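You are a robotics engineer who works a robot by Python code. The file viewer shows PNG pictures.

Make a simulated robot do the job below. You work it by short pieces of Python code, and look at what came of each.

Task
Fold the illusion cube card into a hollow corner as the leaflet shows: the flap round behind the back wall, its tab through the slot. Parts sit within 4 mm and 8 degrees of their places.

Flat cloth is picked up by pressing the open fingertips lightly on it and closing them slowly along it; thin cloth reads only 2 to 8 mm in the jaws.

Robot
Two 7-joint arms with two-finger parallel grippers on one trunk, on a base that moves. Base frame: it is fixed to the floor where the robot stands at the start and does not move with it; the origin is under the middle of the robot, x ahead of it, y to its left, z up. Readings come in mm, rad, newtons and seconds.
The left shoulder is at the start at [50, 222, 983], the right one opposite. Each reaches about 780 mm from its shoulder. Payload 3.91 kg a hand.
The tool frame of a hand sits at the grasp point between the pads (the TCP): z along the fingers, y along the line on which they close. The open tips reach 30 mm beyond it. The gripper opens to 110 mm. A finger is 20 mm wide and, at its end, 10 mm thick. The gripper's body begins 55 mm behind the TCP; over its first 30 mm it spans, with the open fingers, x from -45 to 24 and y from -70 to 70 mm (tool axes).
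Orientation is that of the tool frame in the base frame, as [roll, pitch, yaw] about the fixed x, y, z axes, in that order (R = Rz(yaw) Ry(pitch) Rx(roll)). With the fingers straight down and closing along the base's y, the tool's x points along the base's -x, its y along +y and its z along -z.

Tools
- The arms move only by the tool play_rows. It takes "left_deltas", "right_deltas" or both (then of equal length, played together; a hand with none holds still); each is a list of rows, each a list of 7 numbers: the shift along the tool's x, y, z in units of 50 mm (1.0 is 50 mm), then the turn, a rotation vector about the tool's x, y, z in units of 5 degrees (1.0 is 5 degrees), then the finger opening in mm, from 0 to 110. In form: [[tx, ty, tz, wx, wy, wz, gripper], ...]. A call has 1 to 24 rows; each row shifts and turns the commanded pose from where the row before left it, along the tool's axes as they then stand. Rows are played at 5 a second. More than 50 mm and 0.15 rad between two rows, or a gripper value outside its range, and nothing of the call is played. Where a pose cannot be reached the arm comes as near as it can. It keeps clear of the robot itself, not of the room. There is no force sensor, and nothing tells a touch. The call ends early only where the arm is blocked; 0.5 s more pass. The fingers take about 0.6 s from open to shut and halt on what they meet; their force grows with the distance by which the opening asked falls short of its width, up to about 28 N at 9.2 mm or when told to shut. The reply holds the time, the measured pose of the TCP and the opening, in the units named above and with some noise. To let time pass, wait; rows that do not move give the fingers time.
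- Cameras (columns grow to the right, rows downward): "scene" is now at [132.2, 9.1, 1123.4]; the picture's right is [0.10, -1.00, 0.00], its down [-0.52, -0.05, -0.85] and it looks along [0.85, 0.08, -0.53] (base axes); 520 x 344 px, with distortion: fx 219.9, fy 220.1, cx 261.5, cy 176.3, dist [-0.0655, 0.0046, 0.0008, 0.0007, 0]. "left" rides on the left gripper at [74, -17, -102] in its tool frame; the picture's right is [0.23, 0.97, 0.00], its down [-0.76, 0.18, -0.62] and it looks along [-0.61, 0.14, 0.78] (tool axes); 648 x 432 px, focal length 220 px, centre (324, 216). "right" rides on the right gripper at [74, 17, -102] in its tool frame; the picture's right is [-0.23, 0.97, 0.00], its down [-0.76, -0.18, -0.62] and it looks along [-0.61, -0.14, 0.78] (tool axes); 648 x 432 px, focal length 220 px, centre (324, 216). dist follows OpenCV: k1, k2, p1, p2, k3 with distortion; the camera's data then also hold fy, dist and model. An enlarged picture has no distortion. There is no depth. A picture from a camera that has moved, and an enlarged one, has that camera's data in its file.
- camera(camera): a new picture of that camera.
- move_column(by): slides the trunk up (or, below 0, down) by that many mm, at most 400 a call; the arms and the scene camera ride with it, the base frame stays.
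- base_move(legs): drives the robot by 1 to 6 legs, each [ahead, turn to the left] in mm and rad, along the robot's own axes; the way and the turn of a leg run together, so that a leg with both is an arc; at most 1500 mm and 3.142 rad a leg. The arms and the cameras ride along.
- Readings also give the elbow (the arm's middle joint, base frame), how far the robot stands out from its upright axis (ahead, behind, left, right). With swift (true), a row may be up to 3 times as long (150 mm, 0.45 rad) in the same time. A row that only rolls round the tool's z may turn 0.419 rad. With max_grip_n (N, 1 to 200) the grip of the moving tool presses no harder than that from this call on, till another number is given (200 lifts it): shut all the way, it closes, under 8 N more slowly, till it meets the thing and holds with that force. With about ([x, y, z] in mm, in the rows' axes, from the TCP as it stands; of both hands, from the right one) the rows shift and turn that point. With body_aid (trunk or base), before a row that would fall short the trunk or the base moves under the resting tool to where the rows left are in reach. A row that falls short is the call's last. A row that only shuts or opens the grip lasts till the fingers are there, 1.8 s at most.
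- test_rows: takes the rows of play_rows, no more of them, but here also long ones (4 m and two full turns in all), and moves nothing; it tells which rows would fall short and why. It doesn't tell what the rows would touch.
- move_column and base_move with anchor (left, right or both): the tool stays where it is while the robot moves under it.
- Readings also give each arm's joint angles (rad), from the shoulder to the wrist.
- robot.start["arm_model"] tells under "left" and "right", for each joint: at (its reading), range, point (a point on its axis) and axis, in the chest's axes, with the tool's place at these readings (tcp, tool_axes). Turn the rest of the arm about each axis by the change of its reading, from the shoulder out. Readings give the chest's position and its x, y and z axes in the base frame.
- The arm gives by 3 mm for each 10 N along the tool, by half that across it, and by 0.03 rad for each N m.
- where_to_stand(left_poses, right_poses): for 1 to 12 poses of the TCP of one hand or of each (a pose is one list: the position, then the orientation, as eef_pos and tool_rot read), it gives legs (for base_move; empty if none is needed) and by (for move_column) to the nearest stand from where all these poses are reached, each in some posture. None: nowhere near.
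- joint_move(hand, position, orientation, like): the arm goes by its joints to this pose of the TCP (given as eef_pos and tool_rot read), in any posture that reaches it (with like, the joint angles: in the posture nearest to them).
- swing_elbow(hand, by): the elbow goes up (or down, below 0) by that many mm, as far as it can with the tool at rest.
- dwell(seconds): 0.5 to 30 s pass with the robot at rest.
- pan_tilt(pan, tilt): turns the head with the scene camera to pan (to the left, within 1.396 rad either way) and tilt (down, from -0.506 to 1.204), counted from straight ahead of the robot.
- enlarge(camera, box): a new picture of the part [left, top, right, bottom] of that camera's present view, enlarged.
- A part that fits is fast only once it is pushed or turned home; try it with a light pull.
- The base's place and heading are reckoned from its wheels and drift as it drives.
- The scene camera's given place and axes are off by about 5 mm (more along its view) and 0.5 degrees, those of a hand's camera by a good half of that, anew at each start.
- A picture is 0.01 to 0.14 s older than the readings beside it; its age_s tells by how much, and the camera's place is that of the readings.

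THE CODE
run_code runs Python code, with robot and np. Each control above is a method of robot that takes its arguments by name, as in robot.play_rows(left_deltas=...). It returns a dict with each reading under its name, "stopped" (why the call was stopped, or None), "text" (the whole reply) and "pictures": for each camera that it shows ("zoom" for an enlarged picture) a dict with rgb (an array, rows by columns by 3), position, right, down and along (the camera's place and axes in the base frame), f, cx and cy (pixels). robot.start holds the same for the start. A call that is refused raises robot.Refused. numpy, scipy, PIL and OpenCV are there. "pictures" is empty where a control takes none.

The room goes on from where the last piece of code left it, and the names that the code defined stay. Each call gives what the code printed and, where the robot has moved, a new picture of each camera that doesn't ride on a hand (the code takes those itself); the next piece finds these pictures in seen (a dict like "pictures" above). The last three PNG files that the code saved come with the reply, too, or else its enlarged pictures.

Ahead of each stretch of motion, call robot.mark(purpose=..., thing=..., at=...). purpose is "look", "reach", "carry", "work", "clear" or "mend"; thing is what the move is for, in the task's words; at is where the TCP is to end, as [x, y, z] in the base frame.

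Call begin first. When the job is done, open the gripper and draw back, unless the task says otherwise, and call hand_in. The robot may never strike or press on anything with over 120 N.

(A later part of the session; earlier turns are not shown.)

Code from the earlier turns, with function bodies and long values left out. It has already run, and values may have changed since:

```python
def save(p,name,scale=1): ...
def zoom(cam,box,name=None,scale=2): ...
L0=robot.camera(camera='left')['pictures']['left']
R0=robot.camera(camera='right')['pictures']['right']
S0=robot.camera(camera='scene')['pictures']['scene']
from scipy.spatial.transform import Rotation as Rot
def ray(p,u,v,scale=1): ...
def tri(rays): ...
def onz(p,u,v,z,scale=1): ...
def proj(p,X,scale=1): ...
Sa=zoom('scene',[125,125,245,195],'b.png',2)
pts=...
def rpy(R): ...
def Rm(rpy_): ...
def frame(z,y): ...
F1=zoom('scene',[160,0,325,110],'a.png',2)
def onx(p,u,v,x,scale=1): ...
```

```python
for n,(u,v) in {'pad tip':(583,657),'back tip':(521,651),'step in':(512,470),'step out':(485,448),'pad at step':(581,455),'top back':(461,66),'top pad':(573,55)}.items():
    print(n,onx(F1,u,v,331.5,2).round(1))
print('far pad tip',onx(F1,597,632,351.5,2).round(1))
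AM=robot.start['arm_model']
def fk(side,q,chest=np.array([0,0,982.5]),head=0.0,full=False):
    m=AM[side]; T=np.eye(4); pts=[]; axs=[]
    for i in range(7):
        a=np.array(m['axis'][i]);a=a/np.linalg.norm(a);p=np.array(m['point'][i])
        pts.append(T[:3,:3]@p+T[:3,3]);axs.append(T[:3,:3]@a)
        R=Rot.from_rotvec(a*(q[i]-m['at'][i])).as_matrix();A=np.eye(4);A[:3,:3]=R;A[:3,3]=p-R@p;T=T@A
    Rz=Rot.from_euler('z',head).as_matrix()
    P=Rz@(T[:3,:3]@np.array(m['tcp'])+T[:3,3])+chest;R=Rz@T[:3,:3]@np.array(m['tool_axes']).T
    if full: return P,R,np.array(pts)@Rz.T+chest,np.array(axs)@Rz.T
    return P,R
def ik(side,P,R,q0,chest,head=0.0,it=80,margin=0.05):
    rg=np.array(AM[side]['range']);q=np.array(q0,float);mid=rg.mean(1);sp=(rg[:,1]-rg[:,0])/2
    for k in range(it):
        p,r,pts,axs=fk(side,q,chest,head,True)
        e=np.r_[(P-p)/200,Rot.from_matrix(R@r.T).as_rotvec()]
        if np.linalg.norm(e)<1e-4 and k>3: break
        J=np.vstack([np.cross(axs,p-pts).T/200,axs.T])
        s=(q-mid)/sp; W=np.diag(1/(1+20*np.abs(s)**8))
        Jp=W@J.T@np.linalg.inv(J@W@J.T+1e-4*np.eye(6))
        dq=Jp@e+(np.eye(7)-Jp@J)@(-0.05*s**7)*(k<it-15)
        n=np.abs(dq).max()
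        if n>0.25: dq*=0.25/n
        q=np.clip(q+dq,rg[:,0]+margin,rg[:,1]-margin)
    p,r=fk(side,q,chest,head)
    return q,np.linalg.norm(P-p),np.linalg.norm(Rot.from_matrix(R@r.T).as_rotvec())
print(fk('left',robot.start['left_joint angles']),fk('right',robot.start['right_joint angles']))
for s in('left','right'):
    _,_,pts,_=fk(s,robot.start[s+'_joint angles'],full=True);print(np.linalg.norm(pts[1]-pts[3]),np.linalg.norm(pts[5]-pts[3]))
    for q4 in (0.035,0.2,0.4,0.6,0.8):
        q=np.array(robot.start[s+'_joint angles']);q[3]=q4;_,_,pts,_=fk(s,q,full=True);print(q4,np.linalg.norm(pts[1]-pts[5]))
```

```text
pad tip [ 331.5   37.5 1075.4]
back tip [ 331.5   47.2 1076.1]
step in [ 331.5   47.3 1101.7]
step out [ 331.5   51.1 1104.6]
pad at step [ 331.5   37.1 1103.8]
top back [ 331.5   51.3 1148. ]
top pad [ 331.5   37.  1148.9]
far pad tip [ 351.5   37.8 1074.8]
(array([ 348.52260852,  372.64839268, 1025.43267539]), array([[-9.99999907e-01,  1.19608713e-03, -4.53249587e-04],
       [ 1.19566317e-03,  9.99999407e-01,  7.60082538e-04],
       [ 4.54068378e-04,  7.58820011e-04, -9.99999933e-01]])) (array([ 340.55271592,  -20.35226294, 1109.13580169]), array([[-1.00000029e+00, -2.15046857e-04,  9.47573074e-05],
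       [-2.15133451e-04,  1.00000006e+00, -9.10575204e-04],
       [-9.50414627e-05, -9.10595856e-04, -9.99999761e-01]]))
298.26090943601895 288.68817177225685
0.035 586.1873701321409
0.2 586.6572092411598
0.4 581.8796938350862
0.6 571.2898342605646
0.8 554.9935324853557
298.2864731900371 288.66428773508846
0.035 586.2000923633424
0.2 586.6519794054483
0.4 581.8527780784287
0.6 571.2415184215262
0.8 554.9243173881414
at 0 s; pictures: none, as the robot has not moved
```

```python
d2r=np.pi/180
def Rz(a): return Rot.from_euler('z',a*d2r).as_matrix()
def Rx(a): return Rot.from_euler('x',a*d2r).as_matrix()
def Ry(a): return Rot.from_euler('y',a*d2r).as_matrix()
def down(az):  # fingers down, tool x (camera side) at azimuth az
    x=np.array([np.cos(az*d2r),np.sin(az*d2r),0]);z=np.array([0,0,-1.]);return np.stack([x,np.cross(z,x),z],1)
O=np.array([774.,320.,784.])
def poses(O):
    RH=Rz(55)@Ry(-52)@down(0)
    H=(O+[-70,-68,3]-RH@np.array([-10,0,30]),RH)
    RS=Ry(-45)@down(0); HS=(O+[-105,1.5,100],RS)
    RB=Ry(4)@down(90)
    B0=(O+[134,-60,0]-RB@np.array([0,55,30]),RB)
    B1=(O+[-25,-60,105]-RB@np.array([0,15,30]),RB)
    RW=Rx(-4)@down(180)
    W0=(O+[-63,134,0]-RW@np.array([0,55,30]),RW)
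    W1=(O+[-63,3,105]-RW@np.array([0,15,30]),RW)
    T0=(O+[69,1.5,100],down(180));T1=(O+[53,-13,100],down(80));F=(O+[3,-28,110],down(90))
    return dict(right=[H,HS],left=[B0,B1,W0,W1,T0,T1,F])
for base,zc in (((245,60),982),((245,60),1040),((260,50),1040)):
    print(base,zc)
    ch=np.array([base[0],base[1],zc],float)
    for s,pl in poses(O).items():
        q=np.array(robot.start[s+'_joint angles']);P0,R0_=fk(s,q,ch)
        for P,R in pl:
            rv=Rot.from_matrix(R@R0_.T).as_rotvec()
            for t in np.linspace(0,1,8)[1:]:
                q,ep,er=ik(s,P0+(P-P0)*t,Rot.from_rotvec(rv*t).as_matrix()@R0_,q,ch,it=30)
            P0,R0_=P,R
            pts=fk(s,q,ch,full=True)[2]
            print(' ',s,q.round(2),round(ep,1),round(er,3),'reach',round(np.linalg.norm(pts[1]-pts[5])),'elbow',pts[3].round(0))
```

```text
(245, 60) 982
  right [ 1.57  0.09 -1.73  1.68 -2.34  0.75  1.01] 0.0 0.0 reach 421 elbow [ 593. -169.  977.]
  right [ 1.72 -0.35 -1.57  1.07 -2.2   1.62  1.64] 140.9 0.241 reach 525 elbow [ 564.  -41. 1023.]
  left [-1.1   2.52  0.91  0.88  2.21 -1.4  -1.18] 163.4 0.363 reach 547 elbow [ 524.  444. 1084.]
  left [-1.09  2.52  1.24  1.41  2.01 -1.65 -0.84] 4.1 0.011 reach 472 elbow [ 521.  441. 1093.]
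  left [-0.83  2.27  0.55  1.6   2.12 -1.17  0.37] 0.0 0.0 reach 437 elbow [ 454.  502. 1105.]
  left [-0.81  2.38  0.88  1.6   2.15 -1.43  0.61] 0.0 0.0 reach 437 elbow [ 467.  476. 1129.]
  left [-1.1   2.52  1.01  0.87  2.09 -1.52  0.31] 91.3 0.204 reach 548 elbow [ 524.  443. 1086.]
  left [-1.1   2.52  1.05  0.99  2.05 -1.51 -1.35] 71.8 0.164 reach 535 elbow [ 524.  443. 1087.]
  left [-1.1   2.52  1.13  1.29  1.98 -1.53 -0.98] 8.8 0.022 reach 493 elbow [ 523.  442. 1088.]
(245, 60) 1040
  right [ 1.35  0.09 -1.7   1.62 -2.5   0.76  0.95] 0.0 0.0 reach 432 elbow [ 585. -170.  973.]
  right [ 1.48 -0.35 -1.57  1.07 -2.44  1.64  1.63] 145.7 0.242 reach 524 elbow [ 567.  -41. 1016.]
  left [-1.1   2.52  0.8   0.93  2.27 -1.24 -1.19] 182.0 0.401 reach 541 elbow [ 524.  445. 1140.]
  left [-1.1   2.52  1.09  1.48  2.01 -1.47 -0.84] 4.8 0.013 reach 460 elbow [ 524.  442. 1145.]
  left [-0.92  2.34  0.44  1.6   2.16 -0.98  0.34] 0.0 0.0 reach 438 elbow [ 475.  491. 1155.]
  left [-0.86  2.39  0.78  1.67  2.12 -1.26  0.62] 0.0 0.0 reach 424 elbow [ 476.  476. 1177.]
  left [-1.1   2.52  0.87  0.94  2.17 -1.35  0.31] 98.4 0.222 reach 540 elbow [ 524.  444. 1141.]
  left [-1.1   2.52  0.9   1.05  2.13 -1.33 -1.35] 80.1 0.185 reach 527 elbow [ 524.  444. 1142.]
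  left [-1.1   2.52  0.96  1.34  2.02 -1.34 -0.98] 17.5 0.044 reach 484 elbow [ 524.  443. 1143.]
(260, 50) 1040
  right [ 1.35  0.06 -1.71  1.64 -2.54  0.79  1.  ] 0.0 0.0 reach 428 elbow [ 600. -171.  972.]
  right [ 1.48 -0.35 -1.57  1.09 -2.44  1.68  1.66] 163.1 0.273 reach 522 elbow [ 581.  -51. 1015.]
  left [-1.1   2.52  0.8   0.99  2.25 -1.23 -1.18] 157.4 0.353 reach 534 elbow [ 539.  435. 1140.]
  left [-1.02  2.5   0.98  1.56  2.07 -1.41 -0.84] 0.0 0.0 reach 445 elbow [ 527.  437. 1161.]
  left [-0.87  2.29  0.4   1.65  2.12 -0.97  0.34] 0.0 0.0 reach 427 elbow [ 476.  491. 1156.]
  left [-0.8   2.34  0.73  1.73  2.11 -1.25  0.62] 0.0 0.0 reach 410 elbow [ 476.  476. 1180.]
  left [-1.1   2.52  0.86  1.02  2.15 -1.34  0.33] 70.2 0.163 reach 531 elbow [ 539.  434. 1141.]
  left [-1.1   2.52  0.89  1.13  2.11 -1.32 -1.33] 52.6 0.125 reach 516 elbow [ 539.  434. 1142.]
  left [-1.06  2.52  0.89  1.42  2.04 -1.3  -0.98] 0.0 0.0 reach 470 elbow [ 535.  434. 1151.]
at 0 s; pictures: none, as the robot has not moved
```

```python
Z0={}
for s in('left','right'):
    P,R,pts,axs=fk(s,np.zeros(7),np.zeros(3),0,True);Z0[s]=(P,R,pts,axs);print(s,P.round(1),R.round(2).tolist(),pts.round(1).tolist(),axs.round(2).tolist())
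import scipy;print(scipy.__version__)
```

```text
left [  49.8  222.2 -775.6] [[-1.0, 0.0, -0.0], [0.0, 1.0, 0.0], [0.0, 0.0, -1.0]] [[50.0, 157.8, 0.0], [50.0, 222.2, 0.0], [50.0, 222.2, -89.3], [70.0, 222.2, -297.6], [49.9, 222.2, -389.8], [49.9, 222.2, -585.6], [49.9, 222.2, -640.6]] [[0.0, -1.0, 0.0], [1.0, 0.0, -0.0], [0.0, 0.0, 1.0], [0.0, -1.0, 0.0], [0.0, 0.0, 1.0], [0.0, -1.0, 0.0], [0.0, -0.0, 1.0]]
right [  49.9 -222.4 -775.6] [[-1.0, -0.0, 0.0], [-0.0, 1.0, -0.0], [-0.0, -0.0, -1.0]] [[50.0, -157.8, 0.0], [50.0, -222.2, 0.0], [50.0, -222.2, -89.3], [70.0, -222.3, -297.6], [50.0, -222.2, -389.7], [50.0, -222.3, -585.6], [49.9, -222.3, -640.6]] [[0.0, -1.0, 0.0], [-1.0, 0.0, -0.0], [0.0, -0.0, -1.0], [-0.0, -1.0, 0.0], [-0.0, -0.0, -1.0], [-0.0, -1.0, 0.0], [0.0, -0.0, -1.0]]
1.16.1
at 0 s; pictures: none, as the robot has not moved
```

```python
RG=np.array(AM['left']['range']);T0R=np.diag([-1.,1,-1])
_q4=np.linspace(0.15,2.6,600)
def _w(q4): 
    return np.array([20,0,-297.6])+Rot.from_euler('y',-q4).apply(np.array([-20.,0,-288]))
_d=np.linalg.norm(_w(_q4),axis=1)
import warnings;warnings.filterwarnings('ignore')
def ikall(side,P,R,chest,head=0.,n=72):
    s=1 if side=='left' else -1
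    H=Rot.from_euler('z',head).as_matrix();Pl=H.T@(P-chest);Rl=H.T@R
    S=np.array([50,222.2*s,0]);W=Pl-190*Rl[:,2]-S;d=np.linalg.norm(W)
    if d>_d.max() or d<_d.min(): return np.zeros((0,7)),np.zeros((0,3)),d
    q4=np.interp(-d,-_d,_q4);w0=_w(q4)
    Ra=Rot.align_vectors([W],[w0])[0]
    Rs=Rot.from_rotvec(np.outer(np.linspace(0,2*np.pi,n,endpoint=False),W/d))*Ra
    e=Rs.as_euler('YXZ');el=(Rs.apply([20,0,-297.6])+S)@H.T+chest
    w=((Rs*Rot.from_euler('y',-q4)).inv()*Rot.from_matrix(Rl@T0R)).as_euler('ZYZ')
    out=[];wrap=lambda a:(a+np.pi)%(2*np.pi)-np.pi
    for e_ in (e,np.c_[e[:,0]+np.pi,np.pi-e[:,1],e[:,2]+np.pi]):
        for w_ in (w,np.c_[w[:,0]+np.pi,-w[:,1],w[:,2]+np.pi]):
            q=np.c_[wrap(-e_[:,0]-0.9)+0.9,wrap(s*e_[:,1]-1)+1,wrap(s*e_[:,2]),np.full(n,q4),wrap(s*w_[:,0]),wrap(-w_[:,1]),wrap(s*w_[:,2])]
            out.append(q)
    return np.vstack(out),np.tile(el,(4,1)),d
def marg(q): return np.minimum(q-RG[:,0],RG[:,1]-q).min(-1)
def best(side,P,R,chest,head=0.,s6=None,zmin=900):
    q,el,d=ikall(side,P,R,chest,head)
    if not len(q): return -1,None,d
    m=marg(q);m[el[:,2]<zmin]=-1
    if s6: m[q[:,5]*s6<0]=-1
    i=m.argmax();return m[i],q[i],d
q=np.array(robot.start['right_joint angles']);P,R=fk('right',q);qs,_,_=ikall('right',P,R,np.array([0,0,982.5]),n=720);print(qs[np.abs(qs-q).sum(1).argmin()].round(2),q)
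q=np.array(robot.start['left_joint angles']);P,R=fk('left',q);qs,_,_=ikall('left',P,R,np.array([0,0,982.5]),n=720);print(qs[np.abs(qs-q).sum(1).argmin()].round(2),q)
for Ox in (774,730,690):
  for base in ((245,60,0),(245,130,0),(245,200,0),(245,270,0)):
    zc=1040;ch=np.array([base[0],base[1],zc],float);pl=poses(np.array([Ox,320,784.]))
    print(Ox,base,'R',[(round(m,2),round(d)) for m,_,d in (best('right',P,R,ch,base[2]) for P,R in pl['right'])],'L',[(round(m,2),round(d)) for m,_,d in (best('left',P,R,ch,base[2]) for P,R in pl['left'])])
```

```text
[ 2.23  0.22 -1.32  1.39 -0.95  2.01 -1.74] [ 2.227  0.223 -1.323  1.393 -0.948  2.011 -1.745]
[-0.08  2.16  0.43  1.74  2.22 -1.75  0.39] [-0.08   2.164  0.431  1.744  2.22  -1.745  0.387]
774 (245, 60, 0) R [(np.float64(0.5), 432), (np.float64(-0.25), 540)] L [(np.float64(0.51), 575), (np.float64(0.49), 460), (np.float64(0.62), 438), (np.float64(0.53), 424), (np.float64(0.54), 550), (np.float64(0.56), 534), (np.float64(0.54), 484)]
774 (245, 130, 0) R [(np.float64(0.69), 391), (np.float64(0.03), 479)] L [(np.float64(0.37), 582), (np.float64(0.54), 469), (np.float64(0.65), 422), (np.float64(0.58), 423), (np.float64(0.54), 550), (np.float64(0.56), 535), (np.float64(0.58), 488)]
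774 (245, 200, 0) R [(np.float64(0.55), 359), (np.float64(0.27), 420)] L [(-1, 597), (np.float64(0.56), 487), (np.float64(0.67), 417), (np.float64(0.64), 433), (np.float64(0.53), 558), (np.float64(0.55), 545), (np.float64(0.59), 501)]
774 (245, 270, 0) R [(np.float64(0.46), 338), (np.float64(0.45), 364)] L [(-1, 620), (np.float64(0.47), 515), (np.float64(0.68), 424), (np.float64(0.64), 454), (np.float64(0.37), 575), (np.float64(0.41), 564), (np.float64(0.52), 524)]
730 (245, 60, 0) R [(np.float64(0.51), 402), (np.float64(-0.25), 522)] L [(np.float64(0.59), 531), (np.float64(0.53), 417), (np.float64(0.63), 396), (np.float64(0.54), 381), (np.float64(0.55), 507), (np.float64(0.56), 490), (np.float64(0.56), 440)]
730 (245, 130, 0) R [(np.float64(0.54), 357), (np.float64(0.0), 458)] L [(np.float64(0.59), 538), (np.float64(0.55), 426), (np.float64(0.64), 379), (np.float64(0.58), 380), (np.float64(0.56), 506), (np.float64(0.57), 491), (np.float64(0.58), 444)]
730 (245, 200, 0) R [(np.float64(0.39), 321), (np.float64(0.22), 396)] L [(np.float64(0.49), 555), (np.float64(0.59), 447), (np.float64(0.61), 374), (np.float64(0.62), 391), (np.float64(0.58), 515), (np.float64(0.59), 503), (np.float64(0.6), 459)]
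730 (245, 270, 0) R [(np.float64(0.3), 298), (np.float64(0.41), 337)] L [(np.float64(0.22), 579), (np.float64(0.54), 477), (np.float64(0.65), 381), (np.float64(0.68), 414), (np.float64(0.54), 533), (np.float64(0.55), 523), (np.float64(0.59), 484)]
690 (245, 60, 0) R [(np.float64(0.5), 376), (np.float64(-0.27), 509)] L [(np.float64(0.61), 491), (np.float64(0.52), 378), (np.float64(0.55), 359), (np.float64(0.48), 342), (np.float64(0.57), 467), (np.float64(0.58), 450), (np.float64(0.58), 401)]
690 (245, 130, 0) R [(np.float64(0.42), 328), (np.float64(-0.04), 443)] L [(np.float64(0.63), 499), (np.float64(0.59), 388), (np.float64(0.47), 339), (np.float64(0.47), 340), (np.float64(0.59), 466), (np.float64(0.6), 452), (np.float64(0.6), 405)]
690 (245, 200, 0) R [(np.float64(0.26), 289), (np.float64(0.17), 378)] L [(np.float64(0.6), 517), (np.float64(0.6), 410), (np.float64(0.44), 334), (np.float64(0.53), 353), (np.float64(0.6), 476), (np.float64(0.6), 464), (np.float64(0.61), 421)]
690 (245, 270, 0) R [(np.float64(0.16), 263), (np.float64(0.33), 316)] L [(np.float64(0.41), 543), (np.float64(0.59), 443), (np.float64(0.48), 343), (np.float64(0.64), 379), (np.float64(0.6), 496), (np.float64(0.62), 486), (np.float64(0.65), 448)]
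at 0 s; pictures: none, as the robot has not moved
```

```python
robot.mark(purpose='reach',thing='illusion cube card',at=[341,-21,1170])
r=robot.pan_tilt(pan=0.25,tilt=0.85)
r=robot.move_column(by=60);print(r['text'])
```

```text
t: 2.4
left_eef_pos: [348.7, 373.4, 1086.1]
left_tool_rot: [-3.14, 0.002, -3.141]
left_opening: 110.0
left_joint angles: [-0.08, 2.162, 0.433, 1.744, 2.218, -1.745, 0.387]
left_elbow: [83.2, 465.6, 1214.4]
right_eef_pos: [341.4, -20.5, 1170.2]
right_tool_rot: [3.14, 0.0, 3.14]
right_opening: 110.0
right_joint angles: [2.227, 0.225, -1.325, 1.393, -0.948, 2.009, -1.745]
right_elbow: [278.3, -268.3, 1226.5]
trunk travel left (down, up): [-285.0, 197.0]
robot x, y, heading: [-1.3, 3.9, 0.0]
stands out: [394.0, 293.0, 536.0, 336.0]
chest position: [1.1, -0.1, 1042.1]
chest axes: [[1.0, 0.0, -0.0002], [0.0, 1.0, 0.0], [0.0002, 0.0, 1.0]]
head pan, tilt: [0.206, 0.761]
at 2 s; pictures: scene
```

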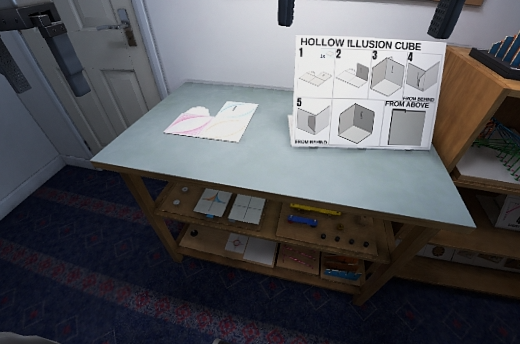

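```python
S1=robot.camera(camera='scene');print(S1['text']);S1=S1['pictures']['scene'];print({k:v for k,v in S1.items() if k!='rgb'})
a=zoom('scene',[385,45,455,100],'a.png');save(S1,'b.png',2)
for u,v in ((260,343),(20,338),(50,343),(100,343)): print(onz(S1,u,v,784).round(0),onz(S1,u,v,300).round(0),onz(S1,u,v,100).round(0))
print('left wall',onz(S1,65,165,0),onz(S1,0,218,0))
```

```text
taken
{'position': array([ 123.3,   17.4, 1165. ]), 'right': array([ 0.2039, -0.979 ,  0.    ]), 'down': array([-0.6753, -0.1407, -0.724 ]), 'along': array([ 0.7088,  0.1476, -0.6898]), 'f': 219.9, 'cx': 261.5, 'cy': 176.3, 'fy': 220.1, 'dist': array([-0.0655,  0.0046,  0.0008,  0.0007,  0.    ]), 'model': 'radial', 'age_s': 0.049}
[177.  31. 784.] [244.  48. 300.] [272.  55. 100.]
[ 90. 388. 784.] [ 47. 859. 300.] [  30. 1053.  100.]
[ 99. 335. 784.] [ 68. 737. 300.] [ 56. 904. 100.]
[121. 259. 784.] [118. 565. 300.] [117. 692. 100.]
left wall [1114.28328531 1959.78352876    0.        ] [ 532.40157183 1982.9845124     0.        ]
at 2 s; pictures: a.png, b.png
```

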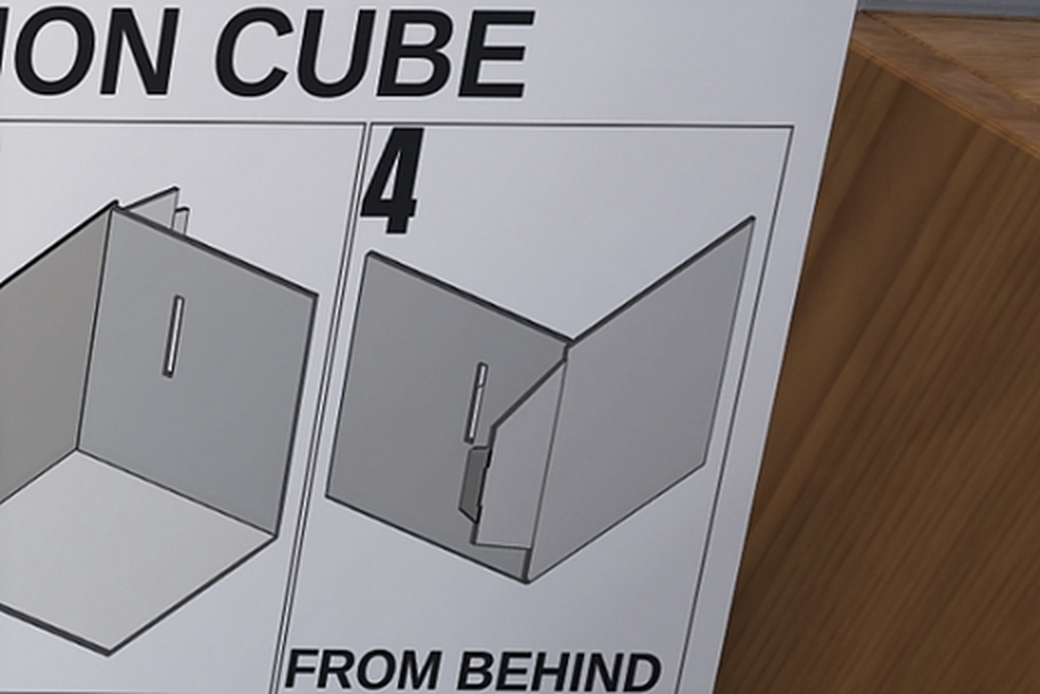

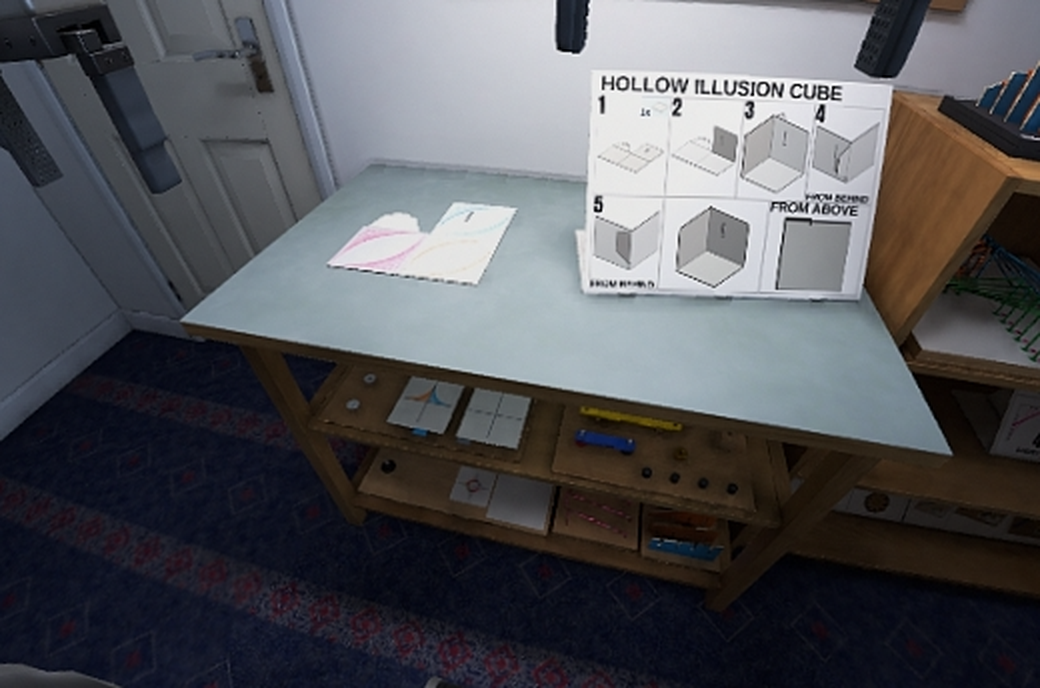

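```python
robot.mark(purpose='reach',thing='illusion cube card',at=[590,165,1170])
r=robot.base_move(legs=[[60,1.0],[130,0],[100,-1.0],[45,0]]);print(r['text'])
```

```text
t: 11.4
left_eef_pos: [587.5, 552.3, 1086.6]
left_tool_rot: [-3.14, 0.002, -3.141]
left_opening: 110.0
left_joint angles: [-0.08, 2.164, 0.433, 1.742, 2.22, -1.745, 0.387]
left_elbow: [323.2, 645.5, 1214.4]
right_eef_pos: [581.6, 158.8, 1170.0]
right_tool_rot: [3.141, 0.0, -3.141]
right_opening: 110.0
right_joint angles: [2.227, 0.225, -1.323, 1.393, -0.948, 2.011, -1.745]
right_elbow: [519.0, -93.0, 1226.6]
trunk travel left (down, up): [-285.0, 198.0]
robot x, y, heading: [240.3, 175.6, 0.003]
stands out: [394.0, 293.0, 536.0, 336.0]
chest position: [240.4, 179.1, 1041.6]
chest axes: [[1.0, 0.0016, 0.0], [-0.0016, 1.0, 0.0], [0.0, 0.0, 1.0]]
head pan, tilt: [0.206, 0.761]
stopped in leg 4: the robot was blocked (the scanner: something stands in the base's way); the commanded pose is now the measured one
at 11 s; pictures: scene
```

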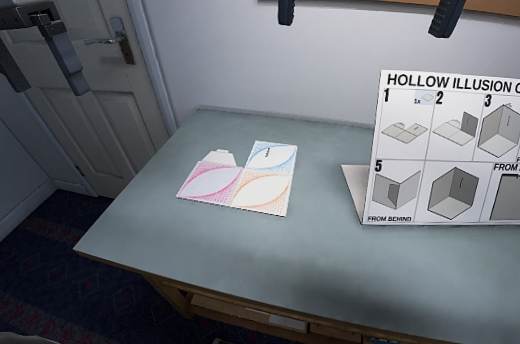

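```python
Sc=zoom('scene',[168,132,303,222],'a.png',2)
L1=robot.camera(camera='left')['pictures']['left']; R1=robot.camera(camera='right')['pictures']['right']
save(L1,'b.png',1.6);save(R1,'c.png',1.6)
rr=robot.camera(camera='left');print(rr.keys())
```

```text
dict_keys(['stopped', 'text', 'taken', 'pictures'])
at 11 s; pictures: a.png, b.png, c.png
```

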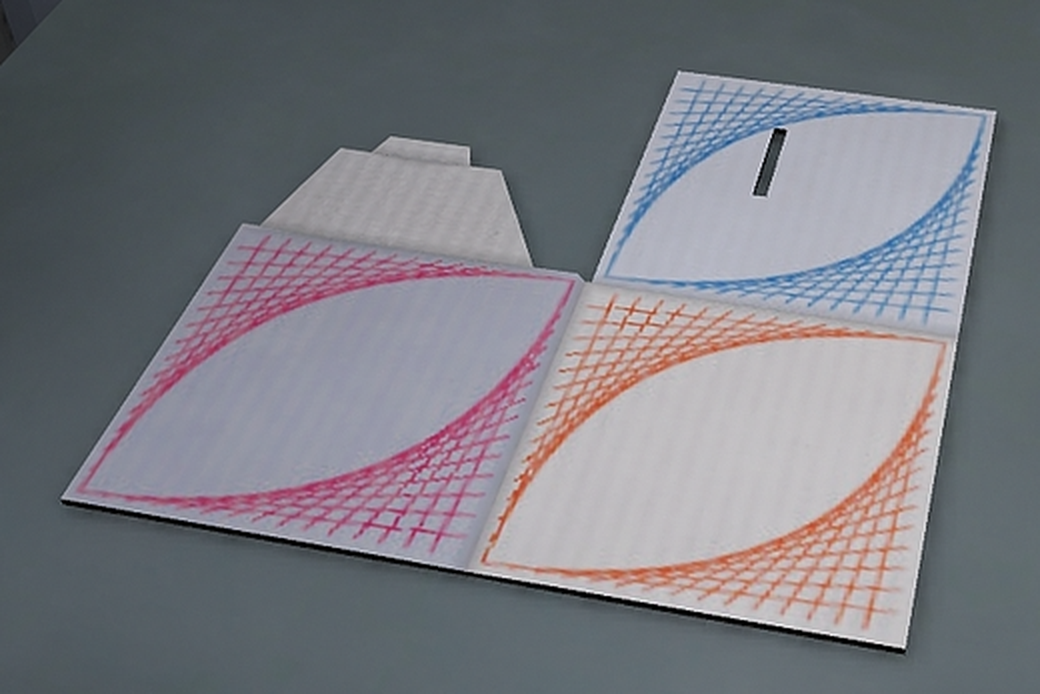

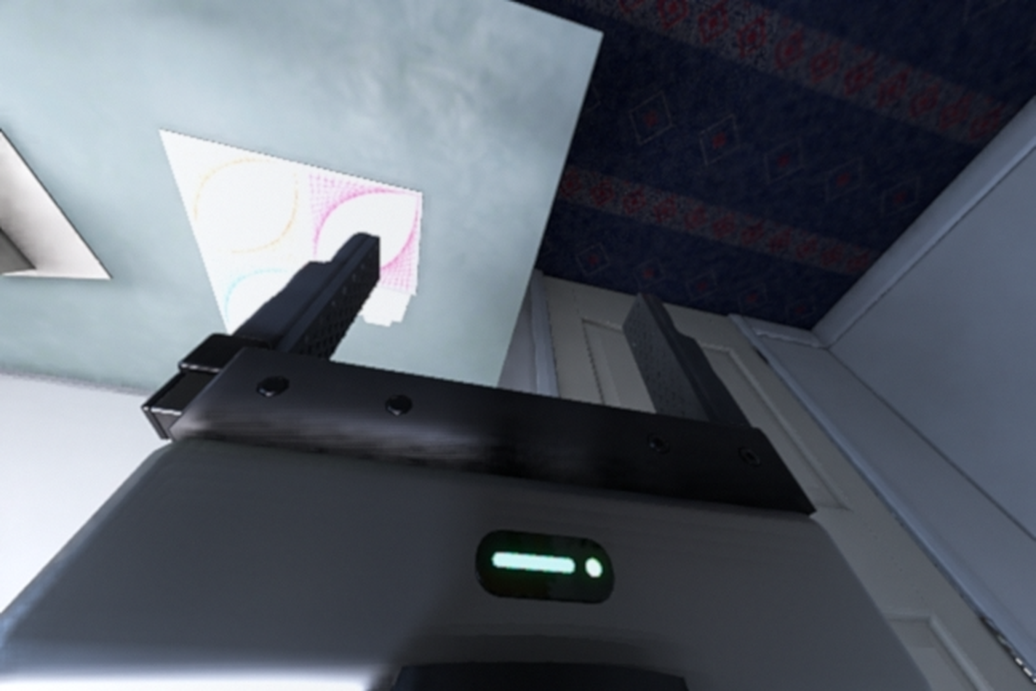

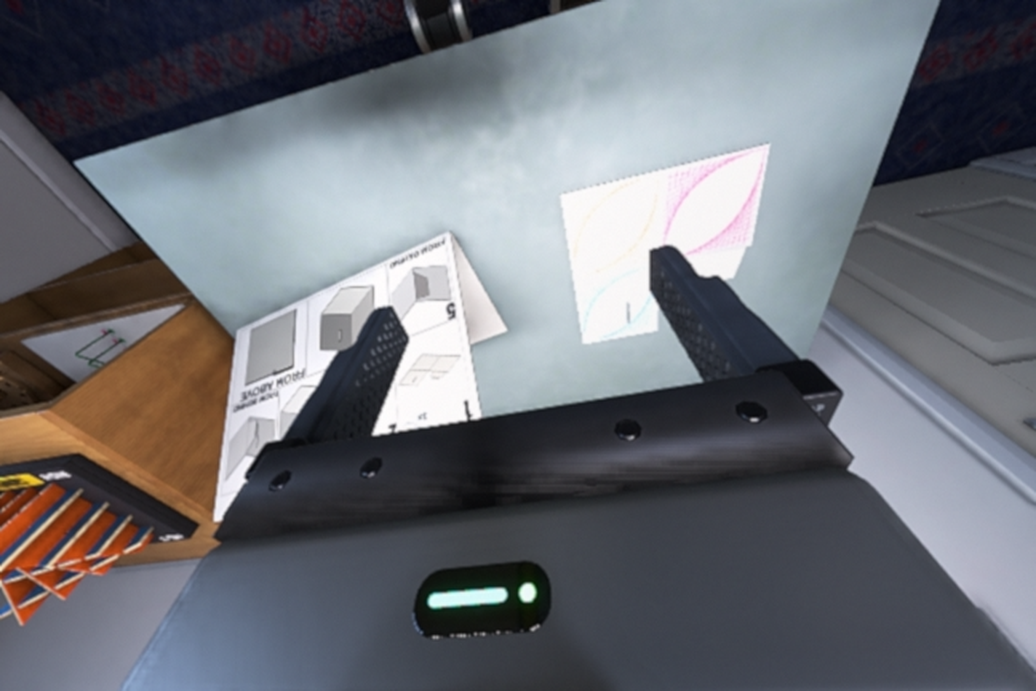

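```python
Lc=zoom('left',[85,70,285,210],'a.png',1.5)
Rc=zoom('right',[320,80,530,220],'b.png',1.5)
print([robot.camera(camera='left')['pictures']['left']['position'] for i in range(4)])
```

```text
[array([ 513.5,  534.2, 1190. ]), array([ 513.5,  534.2, 1190. ]), array([ 513.5,  534.2, 1190. ]), array([ 513.5,  534.2, 1190. ])]
at 11 s; pictures: a.png, b.png
```

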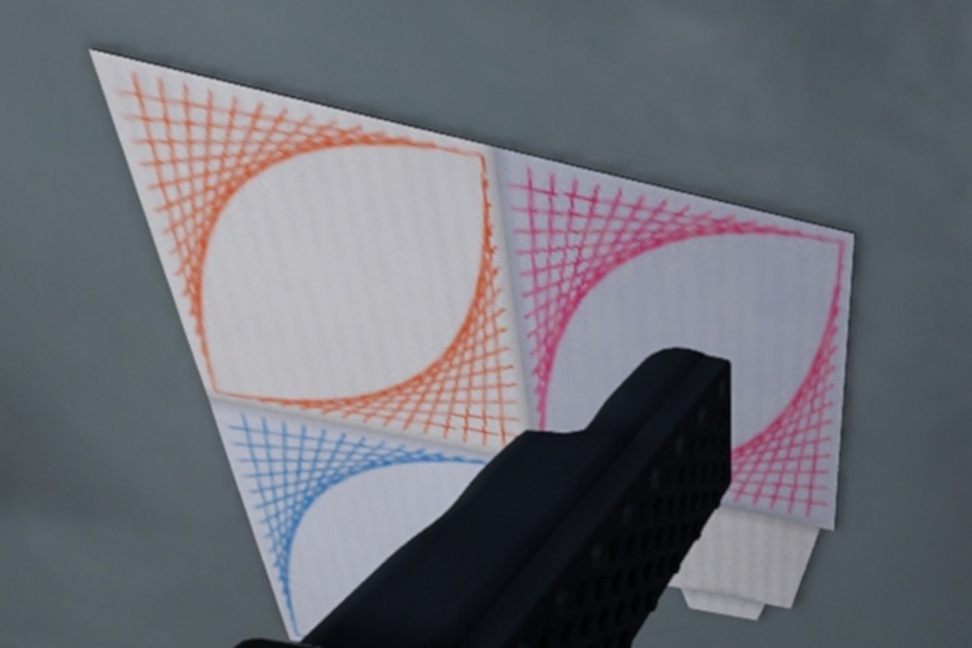

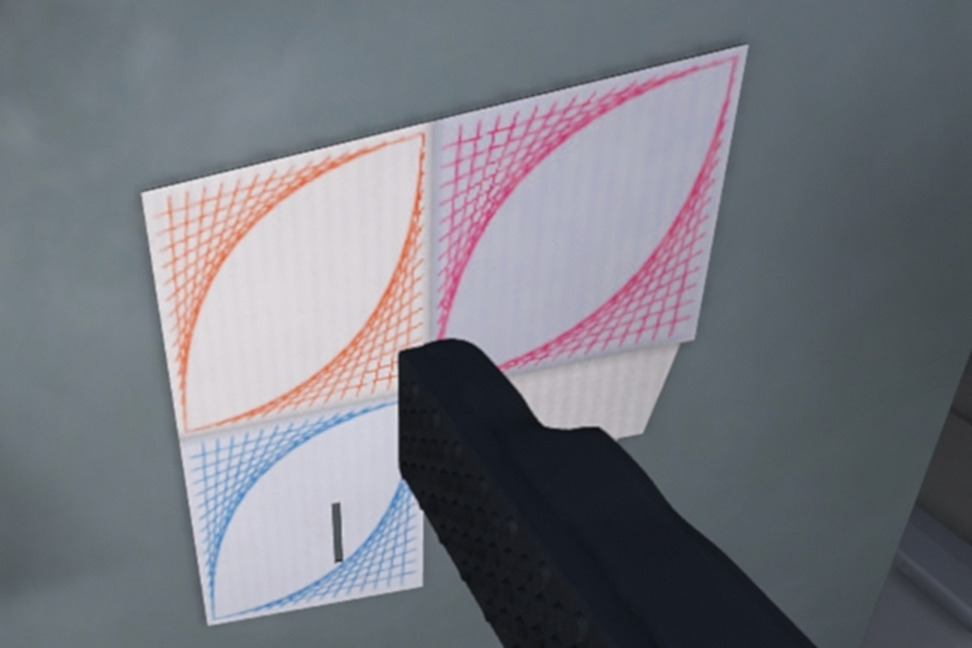

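```python
ob={'floor NR':((89,48),(141,192),(904,648)),'side NL':((854,234),(748,44),(61,498)),'side FL':((834,530),(694,339),(243,223)),'flap end L':((792,608),(643,434),(342,148)),'flap root L':((820,528),(680,342),(261,225))}
for k,(l,r_,s) in ob.items():
    X,e=tri([ray(Lc,*l,1.5),ray(Rc,*r_,1.5)]);X3,e3=tri([ray(Lc,*l,1.5),ray(Rc,*r_,1.5),ray(Sc,*s,2)])
    print(k,X.round(1),np.round(e,1),X3.round(1),np.round(e3,1))
pts={'side near-left':(61,498),'hinge near':(468,568),'floor near-right':(904,648),'floor far right':(958,334),'back far right':(996,111),'back far left':(678,70),'corner back':(592,281),'corner':(585,281),'side far right':(578,273),'side far left':(243,223),'flap root L':(261,225),'flap root R':(533,266),'flap end L':(342,148),'flap end R':(501,170),'tab root L':(371,151),'tab end L':(390,136),'tab end R':(470,147),'tab root R':(470,165),'slot nearL':(752,195),'slot nearR':(766,196),'slot farL':(773,128),'slot farR':(786,129)}
for k,(u,v) in pts.items(): print(k,onz(Sc,u,v,787,2).round(1))
print('R cam',[onz(Rc,u,v,787,1.5).round(1) for u,v in ((141,192),(748,44),(694,339),(208,626),(423,586))])
print('L cam',[onz(Lc,u,v,787,1.5).round(1) for u,v in ((89,48),(854,234),(834,530),(757,620),(689,608))])
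```

```text
floor NR [644.9 199.7 784.1] [3.5 3.5] [644.1 201.9 786. ] [3.3 4.3 2.6]
side NL [646.  458.1 782.8] [2. 2.] [645.6 458.2 785.1] [2.4 2.1 1.2]
side FL [778.1 457.4 784.3] [2.1 2.1] [777.5 457.5 785.8] [2.3 2.  0.8]
flap end L [827.2 439.8 784.7] [2.6 2.6] [826.8 439.8 785.5] [2.8 2.4 0.5]
flap root L [778.5 451.1 784.1] [2. 2.] [777.9 451.1 785.5] [2.3 1.8 0.8]
side near-left [645.1 458.2 787. ]
hinge near [644.7 330.7 787. ]
floor near-right [642.6 204.4 787. ]
floor far right [771.7 203.2 787. ]
back far right [899.5 202.1 787. ]
back far left [901.2 327.8 787. ]
corner back [772.4 328.3 787. ]
corner [771.9 330.6 787. ]
side far right [775.4 334.1 787. ]
side far left [776.9 457.6 787. ]
flap root L [777.2 450.9 787. ]
flap root R [775.7 350.2 787. ]
flap end L [825.7 439.4 787. ]
flap end R [825.1 377.1 787. ]
tab root L [826.2 428.1 787. ]
tab end L [836.5 424.4 787. ]
tab end R [836.1 392.7 787. ]
tab root R [825.6 389.3 787. ]
slot nearL [829.6 283.9 787. ]
slot nearR [830.1 278.8 787. ]
slot farL [871.1 283.9 787. ]
slot farR [871.5 279.  787. ]
R cam [array([647.7, 199.7, 787. ]), array([646.9, 456.1, 787. ]), array([779. , 456.7, 787. ]), array([906. , 200.8, 787. ]), array([904.7, 327.7, 787. ])]
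L cam [array([640.4, 202.9, 787. ]), array([642.5, 458.9, 787. ]), array([773.9, 458. , 787. ]), array([833.1, 424.1, 787. ]), array([833.2, 392.3, 787. ])]
at 11 s; pictures: none, as the robot has not moved
```

```python
last=r
cmd={s:[np.array(r[s+'_eef_pos'],float),Rm(r[s+'_tool_rot']),110.] for s in('left','right')}
def meas(s,r=None):
    r=r or last; return np.array(r[s+'_eef_pos'],float),Rm(r[s+'_tool_rot'])
def slerp(Ra,Rb,t): return Rot.from_rotvec(Rot.from_matrix(Rb@Ra.T).as_rotvec()*t).as_matrix()@Ra
def ang(Ra,Rb): return np.linalg.norm(Rot.from_matrix(Rb@Ra.T).as_rotvec())
def ease(n,k=0.6):
    t=np.arange(1,n+1)/n; return (1-k)*t+k*(0.5-0.5*np.cos(np.pi*t))
def seg(a,b,n=None,k=0.6,step=40,rstep=0.13):
    if n is None: n=int(max(2,np.ceil((1+0.58*k)*max(np.linalg.norm(b[0]-a[0])/step,ang(a[1],b[1])/rstep))))
    return [[a[0]+(b[0]-a[0])*t,slerp(a[1],b[1],t),a[2]+(b[2]-a[2])*t] for t in ease(n,k)]
def torows(s,wps):
    P,R,_=cmd[s];rows=[]
    for p,r_,g in wps:
        rows.append([float(x) for x in np.r_[R.T@(p-P)/50,Rot.from_matrix(R.T@r_).as_rotvec()/(5*d2r),np.clip(g,0,110)]]);P,R=p,r_
    return rows
def pad(w,n): return w+[w[-1]]*(n-len(w))
def test(left=None,right=None):
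    n=max(len(w) for w in(left,right) if w);kw={}
    for s,w in(('left',left),('right',right)):
        if w: kw[s+'_deltas']=torows(s,pad(w,n))
    t=robot.test_rows(**kw);print(n,'rows:',t['text']);return t
def report():
    for s in('left','right'):
        P,R=meas(s);print(s,'pos',P.round(1),'meas-cmd',(P-cmd[s][0]).round(1),'rot err deg',(Rot.from_matrix(R@cmd[s][1].T).as_rotvec()/d2r).round(2),'open',last[s+'_opening'],'q',np.round(last[s+'_joint angles'],2),'elbow',np.round(last[s+'_elbow']))
    print('t',last['t'],'chest',last['chest position'],'stopped',last['stopped'])
def play(left=None,right=None,quiet=False,**kw):
    global last
    n=max(len(w) for w in(left,right) if w)
    W={s:pad(w,n) for s,w in(('left',left),('right',right)) if w}
    for i in range(0,n,24):
        a={s+'_deltas':torows(s,w[i:i+24]) for s,w in W.items()}
        last=robot.play_rows(**a,**kw)
        for s,w in W.items():
            e=w[min(i+24,n)-1];cmd[s]=[np.array(e[0]),np.array(e[1]),float(e[2])]
        if last['stopped']:
            print('STOPPED',last['text']);break
    if not quiet: report()
    return last
O=np.array([772.,330.,782.])
RH=Rz(55)@Ry(-52)@down(0)
def holder(O,h): return [O+[-70,-68,h]-RH@np.array([-10,0,30]),RH,50.]
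hov=holder(O,3+30)
a=cmd['right'];w=seg(a,hov,n=22,k=0.5)
# turn a little ahead of the descent
for i,t in enumerate(ease(22,0.5)): w[i][0]=w[i][0]+np.array([0,0,45*np.sin(np.pi*t)])
print(hov[0],max(ang(x[1],y[1]) for x,y in zip(w,w[1:])))
test(right=w)
ch=np.array(last['chest position'])
q=np.array(last['right_joint angles'])
for x in w[::3]+[w[-1]]:
    q,ep,er=ik('right',x[0],x[1],q,ch,it=30);print(q.round(2),round(ep,1),fk('right',q,ch,full=True)[2][3].round(0))
```

```text
[691.97175715 247.67818497 841.3499518 ] 0.13328374118855996
22 rows: every row is in reach
[ 2.49  0.24 -1.72  1.39 -0.68  1.79 -1.9 ] 0.0 [ 471.  -95. 1273.]
[ 2.43  0.28 -1.73  1.43 -0.67  1.67 -1.69] 0.0 [ 484. -107. 1260.]
[ 2.33  0.35 -1.72  1.52 -0.7   1.48 -1.41] 0.0 [ 500. -126. 1237.]
[ 2.23  0.43 -1.75  1.66 -0.78  1.2  -1.07] 0.0 [ 513. -149. 1210.]
[ 2.14  0.48 -1.85  1.82 -0.95  0.84 -0.68] 0.0 [ 522. -164. 1185.]
[ 2.08  0.45 -2.02  1.93 -1.32  0.47 -0.09] 0.0 [ 535. -156. 1169.]
[ 1.9   0.41 -2.05  1.96 -2.12  0.42  0.81] 0.0 [ 558. -145. 1124.]
[ 1.56  0.43 -1.85  1.93 -2.45  0.63  1.02] 0.0 [ 568. -151. 1034.]
[ 1.53  0.44 -1.81  1.93 -2.43  0.65  0.98] 0.0 [ 567. -153. 1026.]
at 11 s; pictures: scene
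```

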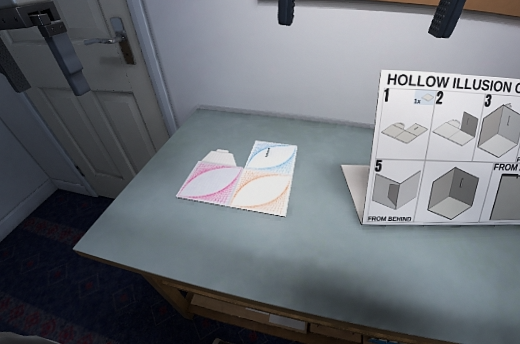

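```python
robot.mark(purpose='reach',thing='floor panel of the illusion cube card',at=[float(x) for x in hov[0].round()])
play(right=w)
R2=robot.camera(camera='right')['pictures']['right'];save(R2,'a.png',1.6)
R2z=zoom('right',[130,20,560,300],'b.png',1.6)
```

```text
left pos [ 587.5  552.3 1086.6] meas-cmd [0. 0. 0.] rot err deg [ 0.   -0.06  0.  ] open 110.0 q [-0.08  2.16  0.44  1.74  2.22 -1.75  0.39] elbow [ 323.  646. 1214.]
right pos [691.9 246.6 841. ] meas-cmd [-0.1 -1.1 -0.3] rot err deg [ 0.01 -0.12 -0.06] open 50.0 q [ 1.59  0.44 -1.88  1.94 -2.47  0.62  1.07] elbow [ 568. -153. 1041.]
t 16.2 chest [240.4, 179.1, 1041.3] stopped None
at 16 s; pictures: scene, a.png, b.png
```

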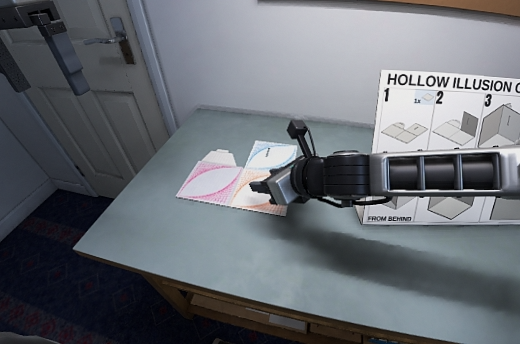

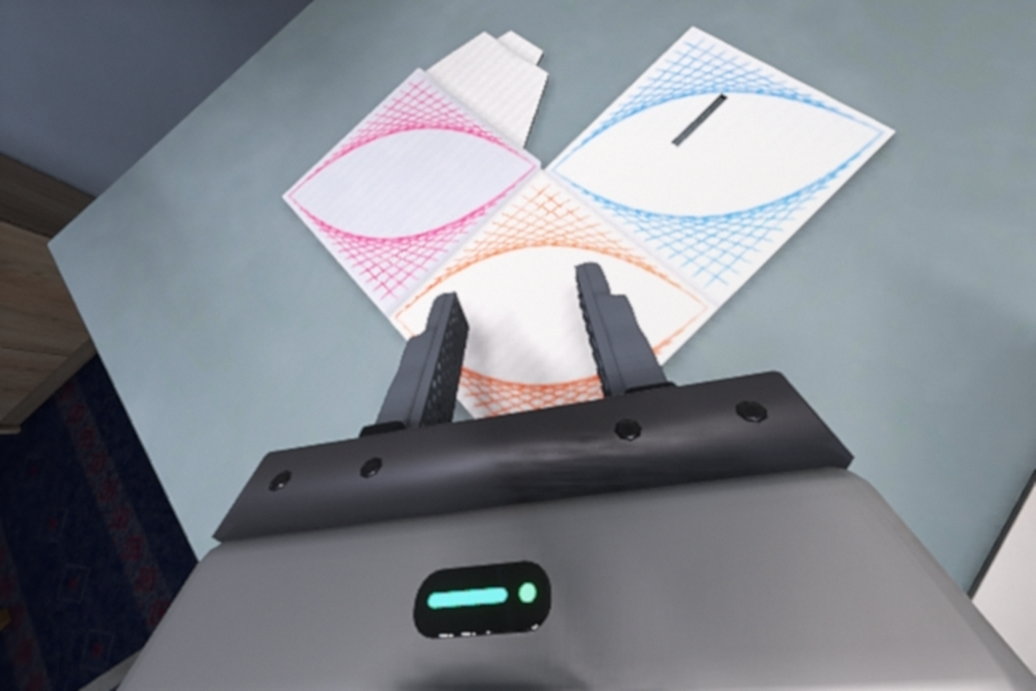

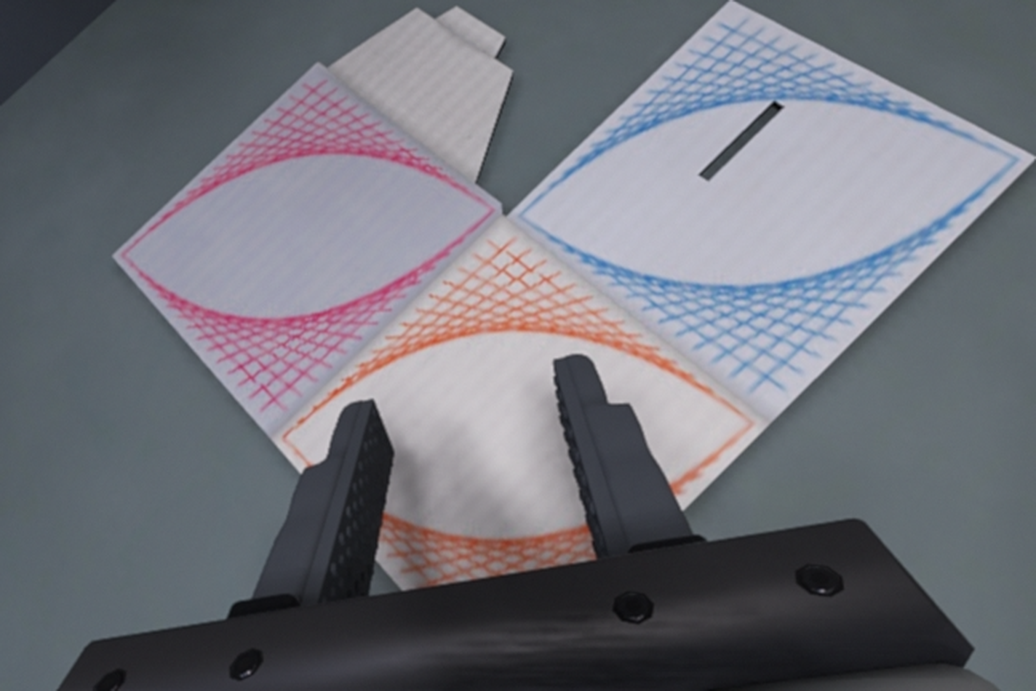

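```python
from scipy.optimize import least_squares
CAL={c:np.zeros(6) for c in('left','right','scene')}
def corr(p,cam,c=None,extra=None):
    c=CAL[cam] if c is None else c
    if extra is not None: c=c+extra
    A=np.stack([p['right'],p['down'],p['along']],1);U,_,Vt=np.linalg.svd(A);A=U@Vt
    A2=A@Rot.from_rotvec(c[3:]*d2r).as_matrix();q=dict(p)
    q['position']=np.array(p['position'])+A@c[:3];q['right'],q['down'],q['along']=A2.T;return q
def toolcam(p,P,R):
    q=dict(p);q['position']=R.T@(np.array(p['position'])-P)
    for k in('right','down','along'): q[k]=R.T@np.array(p[k])
    return q
RT=toolcam(R2z,*meas('right'));LT=toolcam(Lc,*meas('left'));print({k:np.round(RT[k],4) for k in('position','right','down','along')},{k:np.round(LT[k],4) for k in('position','right','down','along')})
views=[('left',Lc,1.5,{'fNR':(89,48),'sNL':(854,234),'sFL':(834,530),'feL':(792,608),'frL':(820,528),'teL':(757,620),'teR':(689,608),'trL':(765,604)}),
('right',Rc,1.5,{'fNR':(141,192),'sNL':(748,44),'sFL':(694,339),'feL':(643,434),'frL':(680,342),'bFR':(208,626),'bFL':(423,586),'slnR':(332,504),'slnL':(340,503),'slfR':(335,562),'slfL':(343,561)}),
('scene',Sc,2,{'sNL':(61,498),'fNR':(904,648),'bFR':(996,111),'bFL':(678,70),'sFR':(578,273),'sFL':(243,223),'frL':(261,225),'frR':(533,266),'feL':(342,148),'feR':(501,170),'trL':(371,151),'teL':(390,136),'teR':(470,147),'trR':(470,165),'slnL':(752,195),'slnR':(766,196),'slfL':(773,128),'slfR':(786,129),'hs':(468,568),'hb':(958,334),'bNL':(592,281)}),
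('right',R2z,1.6,{'sNL':(112,257),'sFL':(318,62),'frL':(329,67),'feL':(417,8),'trL':(435,19),'teL':(457,6),'teR':(505,37),'trR':(496,58),'feR':(513,71),'frR':(475,183),'sFR':(501,204),'slnL':(698,175),'slnR':(709,181),'slfL':(775,101),'slfR':(785,106),'hs':(272,440),'hb':(769,421),'bNL':(507,215)}),
('right',R2,1.6,{'bFL':(693,26),'bFR':(895,131)})]
fing=[('right',RT,1.6,[10,-25,30],(373,401)),('right',RT,1.6,[-10,-25,30],(394,452)),('right',RT,1.6,[10,25,30],(556,360))]
for c,p,s,X,uv in fing: print('finger',proj(p,X,s).round(1),uv)
names=sorted({k for v in views for k in v[3]})
x0=np.r_[np.zeros(18),785,np.zeros(6*len(views)),np.concatenate([onz(Sc,*views[2][3][k],785,2)[:2] for k in names])]
def unpack(x):
    return dict(zip(('left','right','scene'),x[:18].reshape(3,6))),x[18],x[19:19+6*len(views)].reshape(-1,6),dict(zip(names,x[19+6*len(views):].reshape(-1,2)))
def res(x):
    C,z,E,Pt=unpack(x);o=[C['left']/[2,2,2,.25,.25,.25],C['right']/[2,2,2,.25,.25,.25],C['scene']/[4,4,6,.4,.4,.4],(E/[.4,.4,.4,.06,.06,.06]).ravel()]
    for i,(c,p,s,obs) in enumerate(views):
        q=corr(p,c,C[c],E[min(i,3)]);o.append(((proj(q,[np.r_[Pt[k],z] for k in obs],s)-np.array(list(obs.values())))/1.2).ravel())
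    for c,p,s,X,uv in fing: o.append((proj(corr(p,c,C[c]),X,s)[0]-uv)/3)
    return np.concatenate(o)
sol=least_squares(res,x0);C,z,E,Pt=unpack(sol.x);cov=np.linalg.inv(sol.jac.T@sol.jac)
print('cost',sol.cost,len(sol.fun),'z',z,'+-',cov[18,18]**.5);print({k:v.round(2) for k,v in C.items()})
for k in names: print(k,Pt[k].round(1))
CAL.update(C)
```

```text
{'position': array([  72.9195,   15.4811, -104.0627]), 'right': array([-0.227 ,  0.9739, -0.001 ]), 'down': array([-0.7627, -0.1785, -0.6217]), 'along': array([-0.6057, -0.1403,  0.7832])} {'position': array([  73.7002,  -18.2212, -103.5927]), 'right': array([ 0.2258,  0.9742, -0.0051]), 'down': array([-0.7637,  0.1739, -0.6216]), 'along': array([-0.6047,  0.1443,  0.7832])}
finger [[378.1 380.8]] (373, 401)
finger [[399.9 438.5]] (394, 452)
finger [[555.6 342.5]] (556, 360)
cost 22.904209686556882 174 z 778.2195472934305 +- 1.3815088653094576
{'left': array([ 2.43,  1.4 ,  1.15, -0.2 ,  0.47, -0.09]), 'right': array([ 1.16, -4.1 , -0.66,  0.01, -0.03,  0.36]), 'scene': array([ 2.08,  0.17, -2.15, -0.18, -0.26, -0.22])}
bFL [909.4 331.7]
bFR [908.9 203.1]
bNL [779.  331.6]
fNR [647.  203.7]
feL [832.1 445.7]
feR [831.8 381.6]
frL [782.9 457.1]
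frR [781.8 353.8]
hb [778.3 203.7]
hs [648.  333.1]
sFL [782.3 463.7]
sFR [781.5 337.4]
sNL [647.9 463.7]
slfL [879.6 286.1]
slfR [879.7 281.4]
slnL [837.7 286.1]
slnR [837.9 281.2]
teL [843.1 429.7]
teR [842.9 397.5]
trL [832.3 433.4]
trR [832.5 393.6]
at 16 s; pictures: none, as the robot has not moved
```

```python
for i in range(3):
    p=robot.camera(camera='right')['pictures']['right'];print(p['position'],p['along'],p['right'],p['age_s'])
print(R2['position'],R2z['position'],R2z['f'],R2z['cx'],R2z['cy'])
print(robot.camera(camera='left')['pictures']['left']['position'], meas('left')[0])
for s in('left','right'):
    P,R=fk(s,last[s+'_joint angles'],np.array(last['chest position']));print(s,P.round(1),meas(s)[0],cmd[s][0].round(1))
Rf=zoom('right',[255,150,405,250],'a.png',1.6)
Sf=zoom('scene',[235,150,315,215],'b.png',2)
```

```text
[683.  207.3 962.5] [ 0.0275  0.2808 -0.9594] [ 0.7169 -0.6744 -0.1769] 0.056
[683.  207.3 962.5] [ 0.0275  0.2808 -0.9594] [ 0.7169 -0.6744 -0.1769] 0.056
[683.  207.3 962.5] [ 0.0275  0.2808 -0.9594] [ 0.7169 -0.6744 -0.1769] 0.056
[683.  207.3 962.5] [683.  207.3 962.5] 331.1 292.4 300.4
[ 513.5  534.2 1190. ] [ 587.5  552.3 1086.6]
left [ 589.2  551.5 1085.9] [ 587.5  552.3 1086.6] [ 587.5  552.3 1086.6]
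right [691.3 245.1 841.2] [691.9 246.6 841. ] [692.  247.7 841.3]
at 16 s; pictures: a.png, b.png
```

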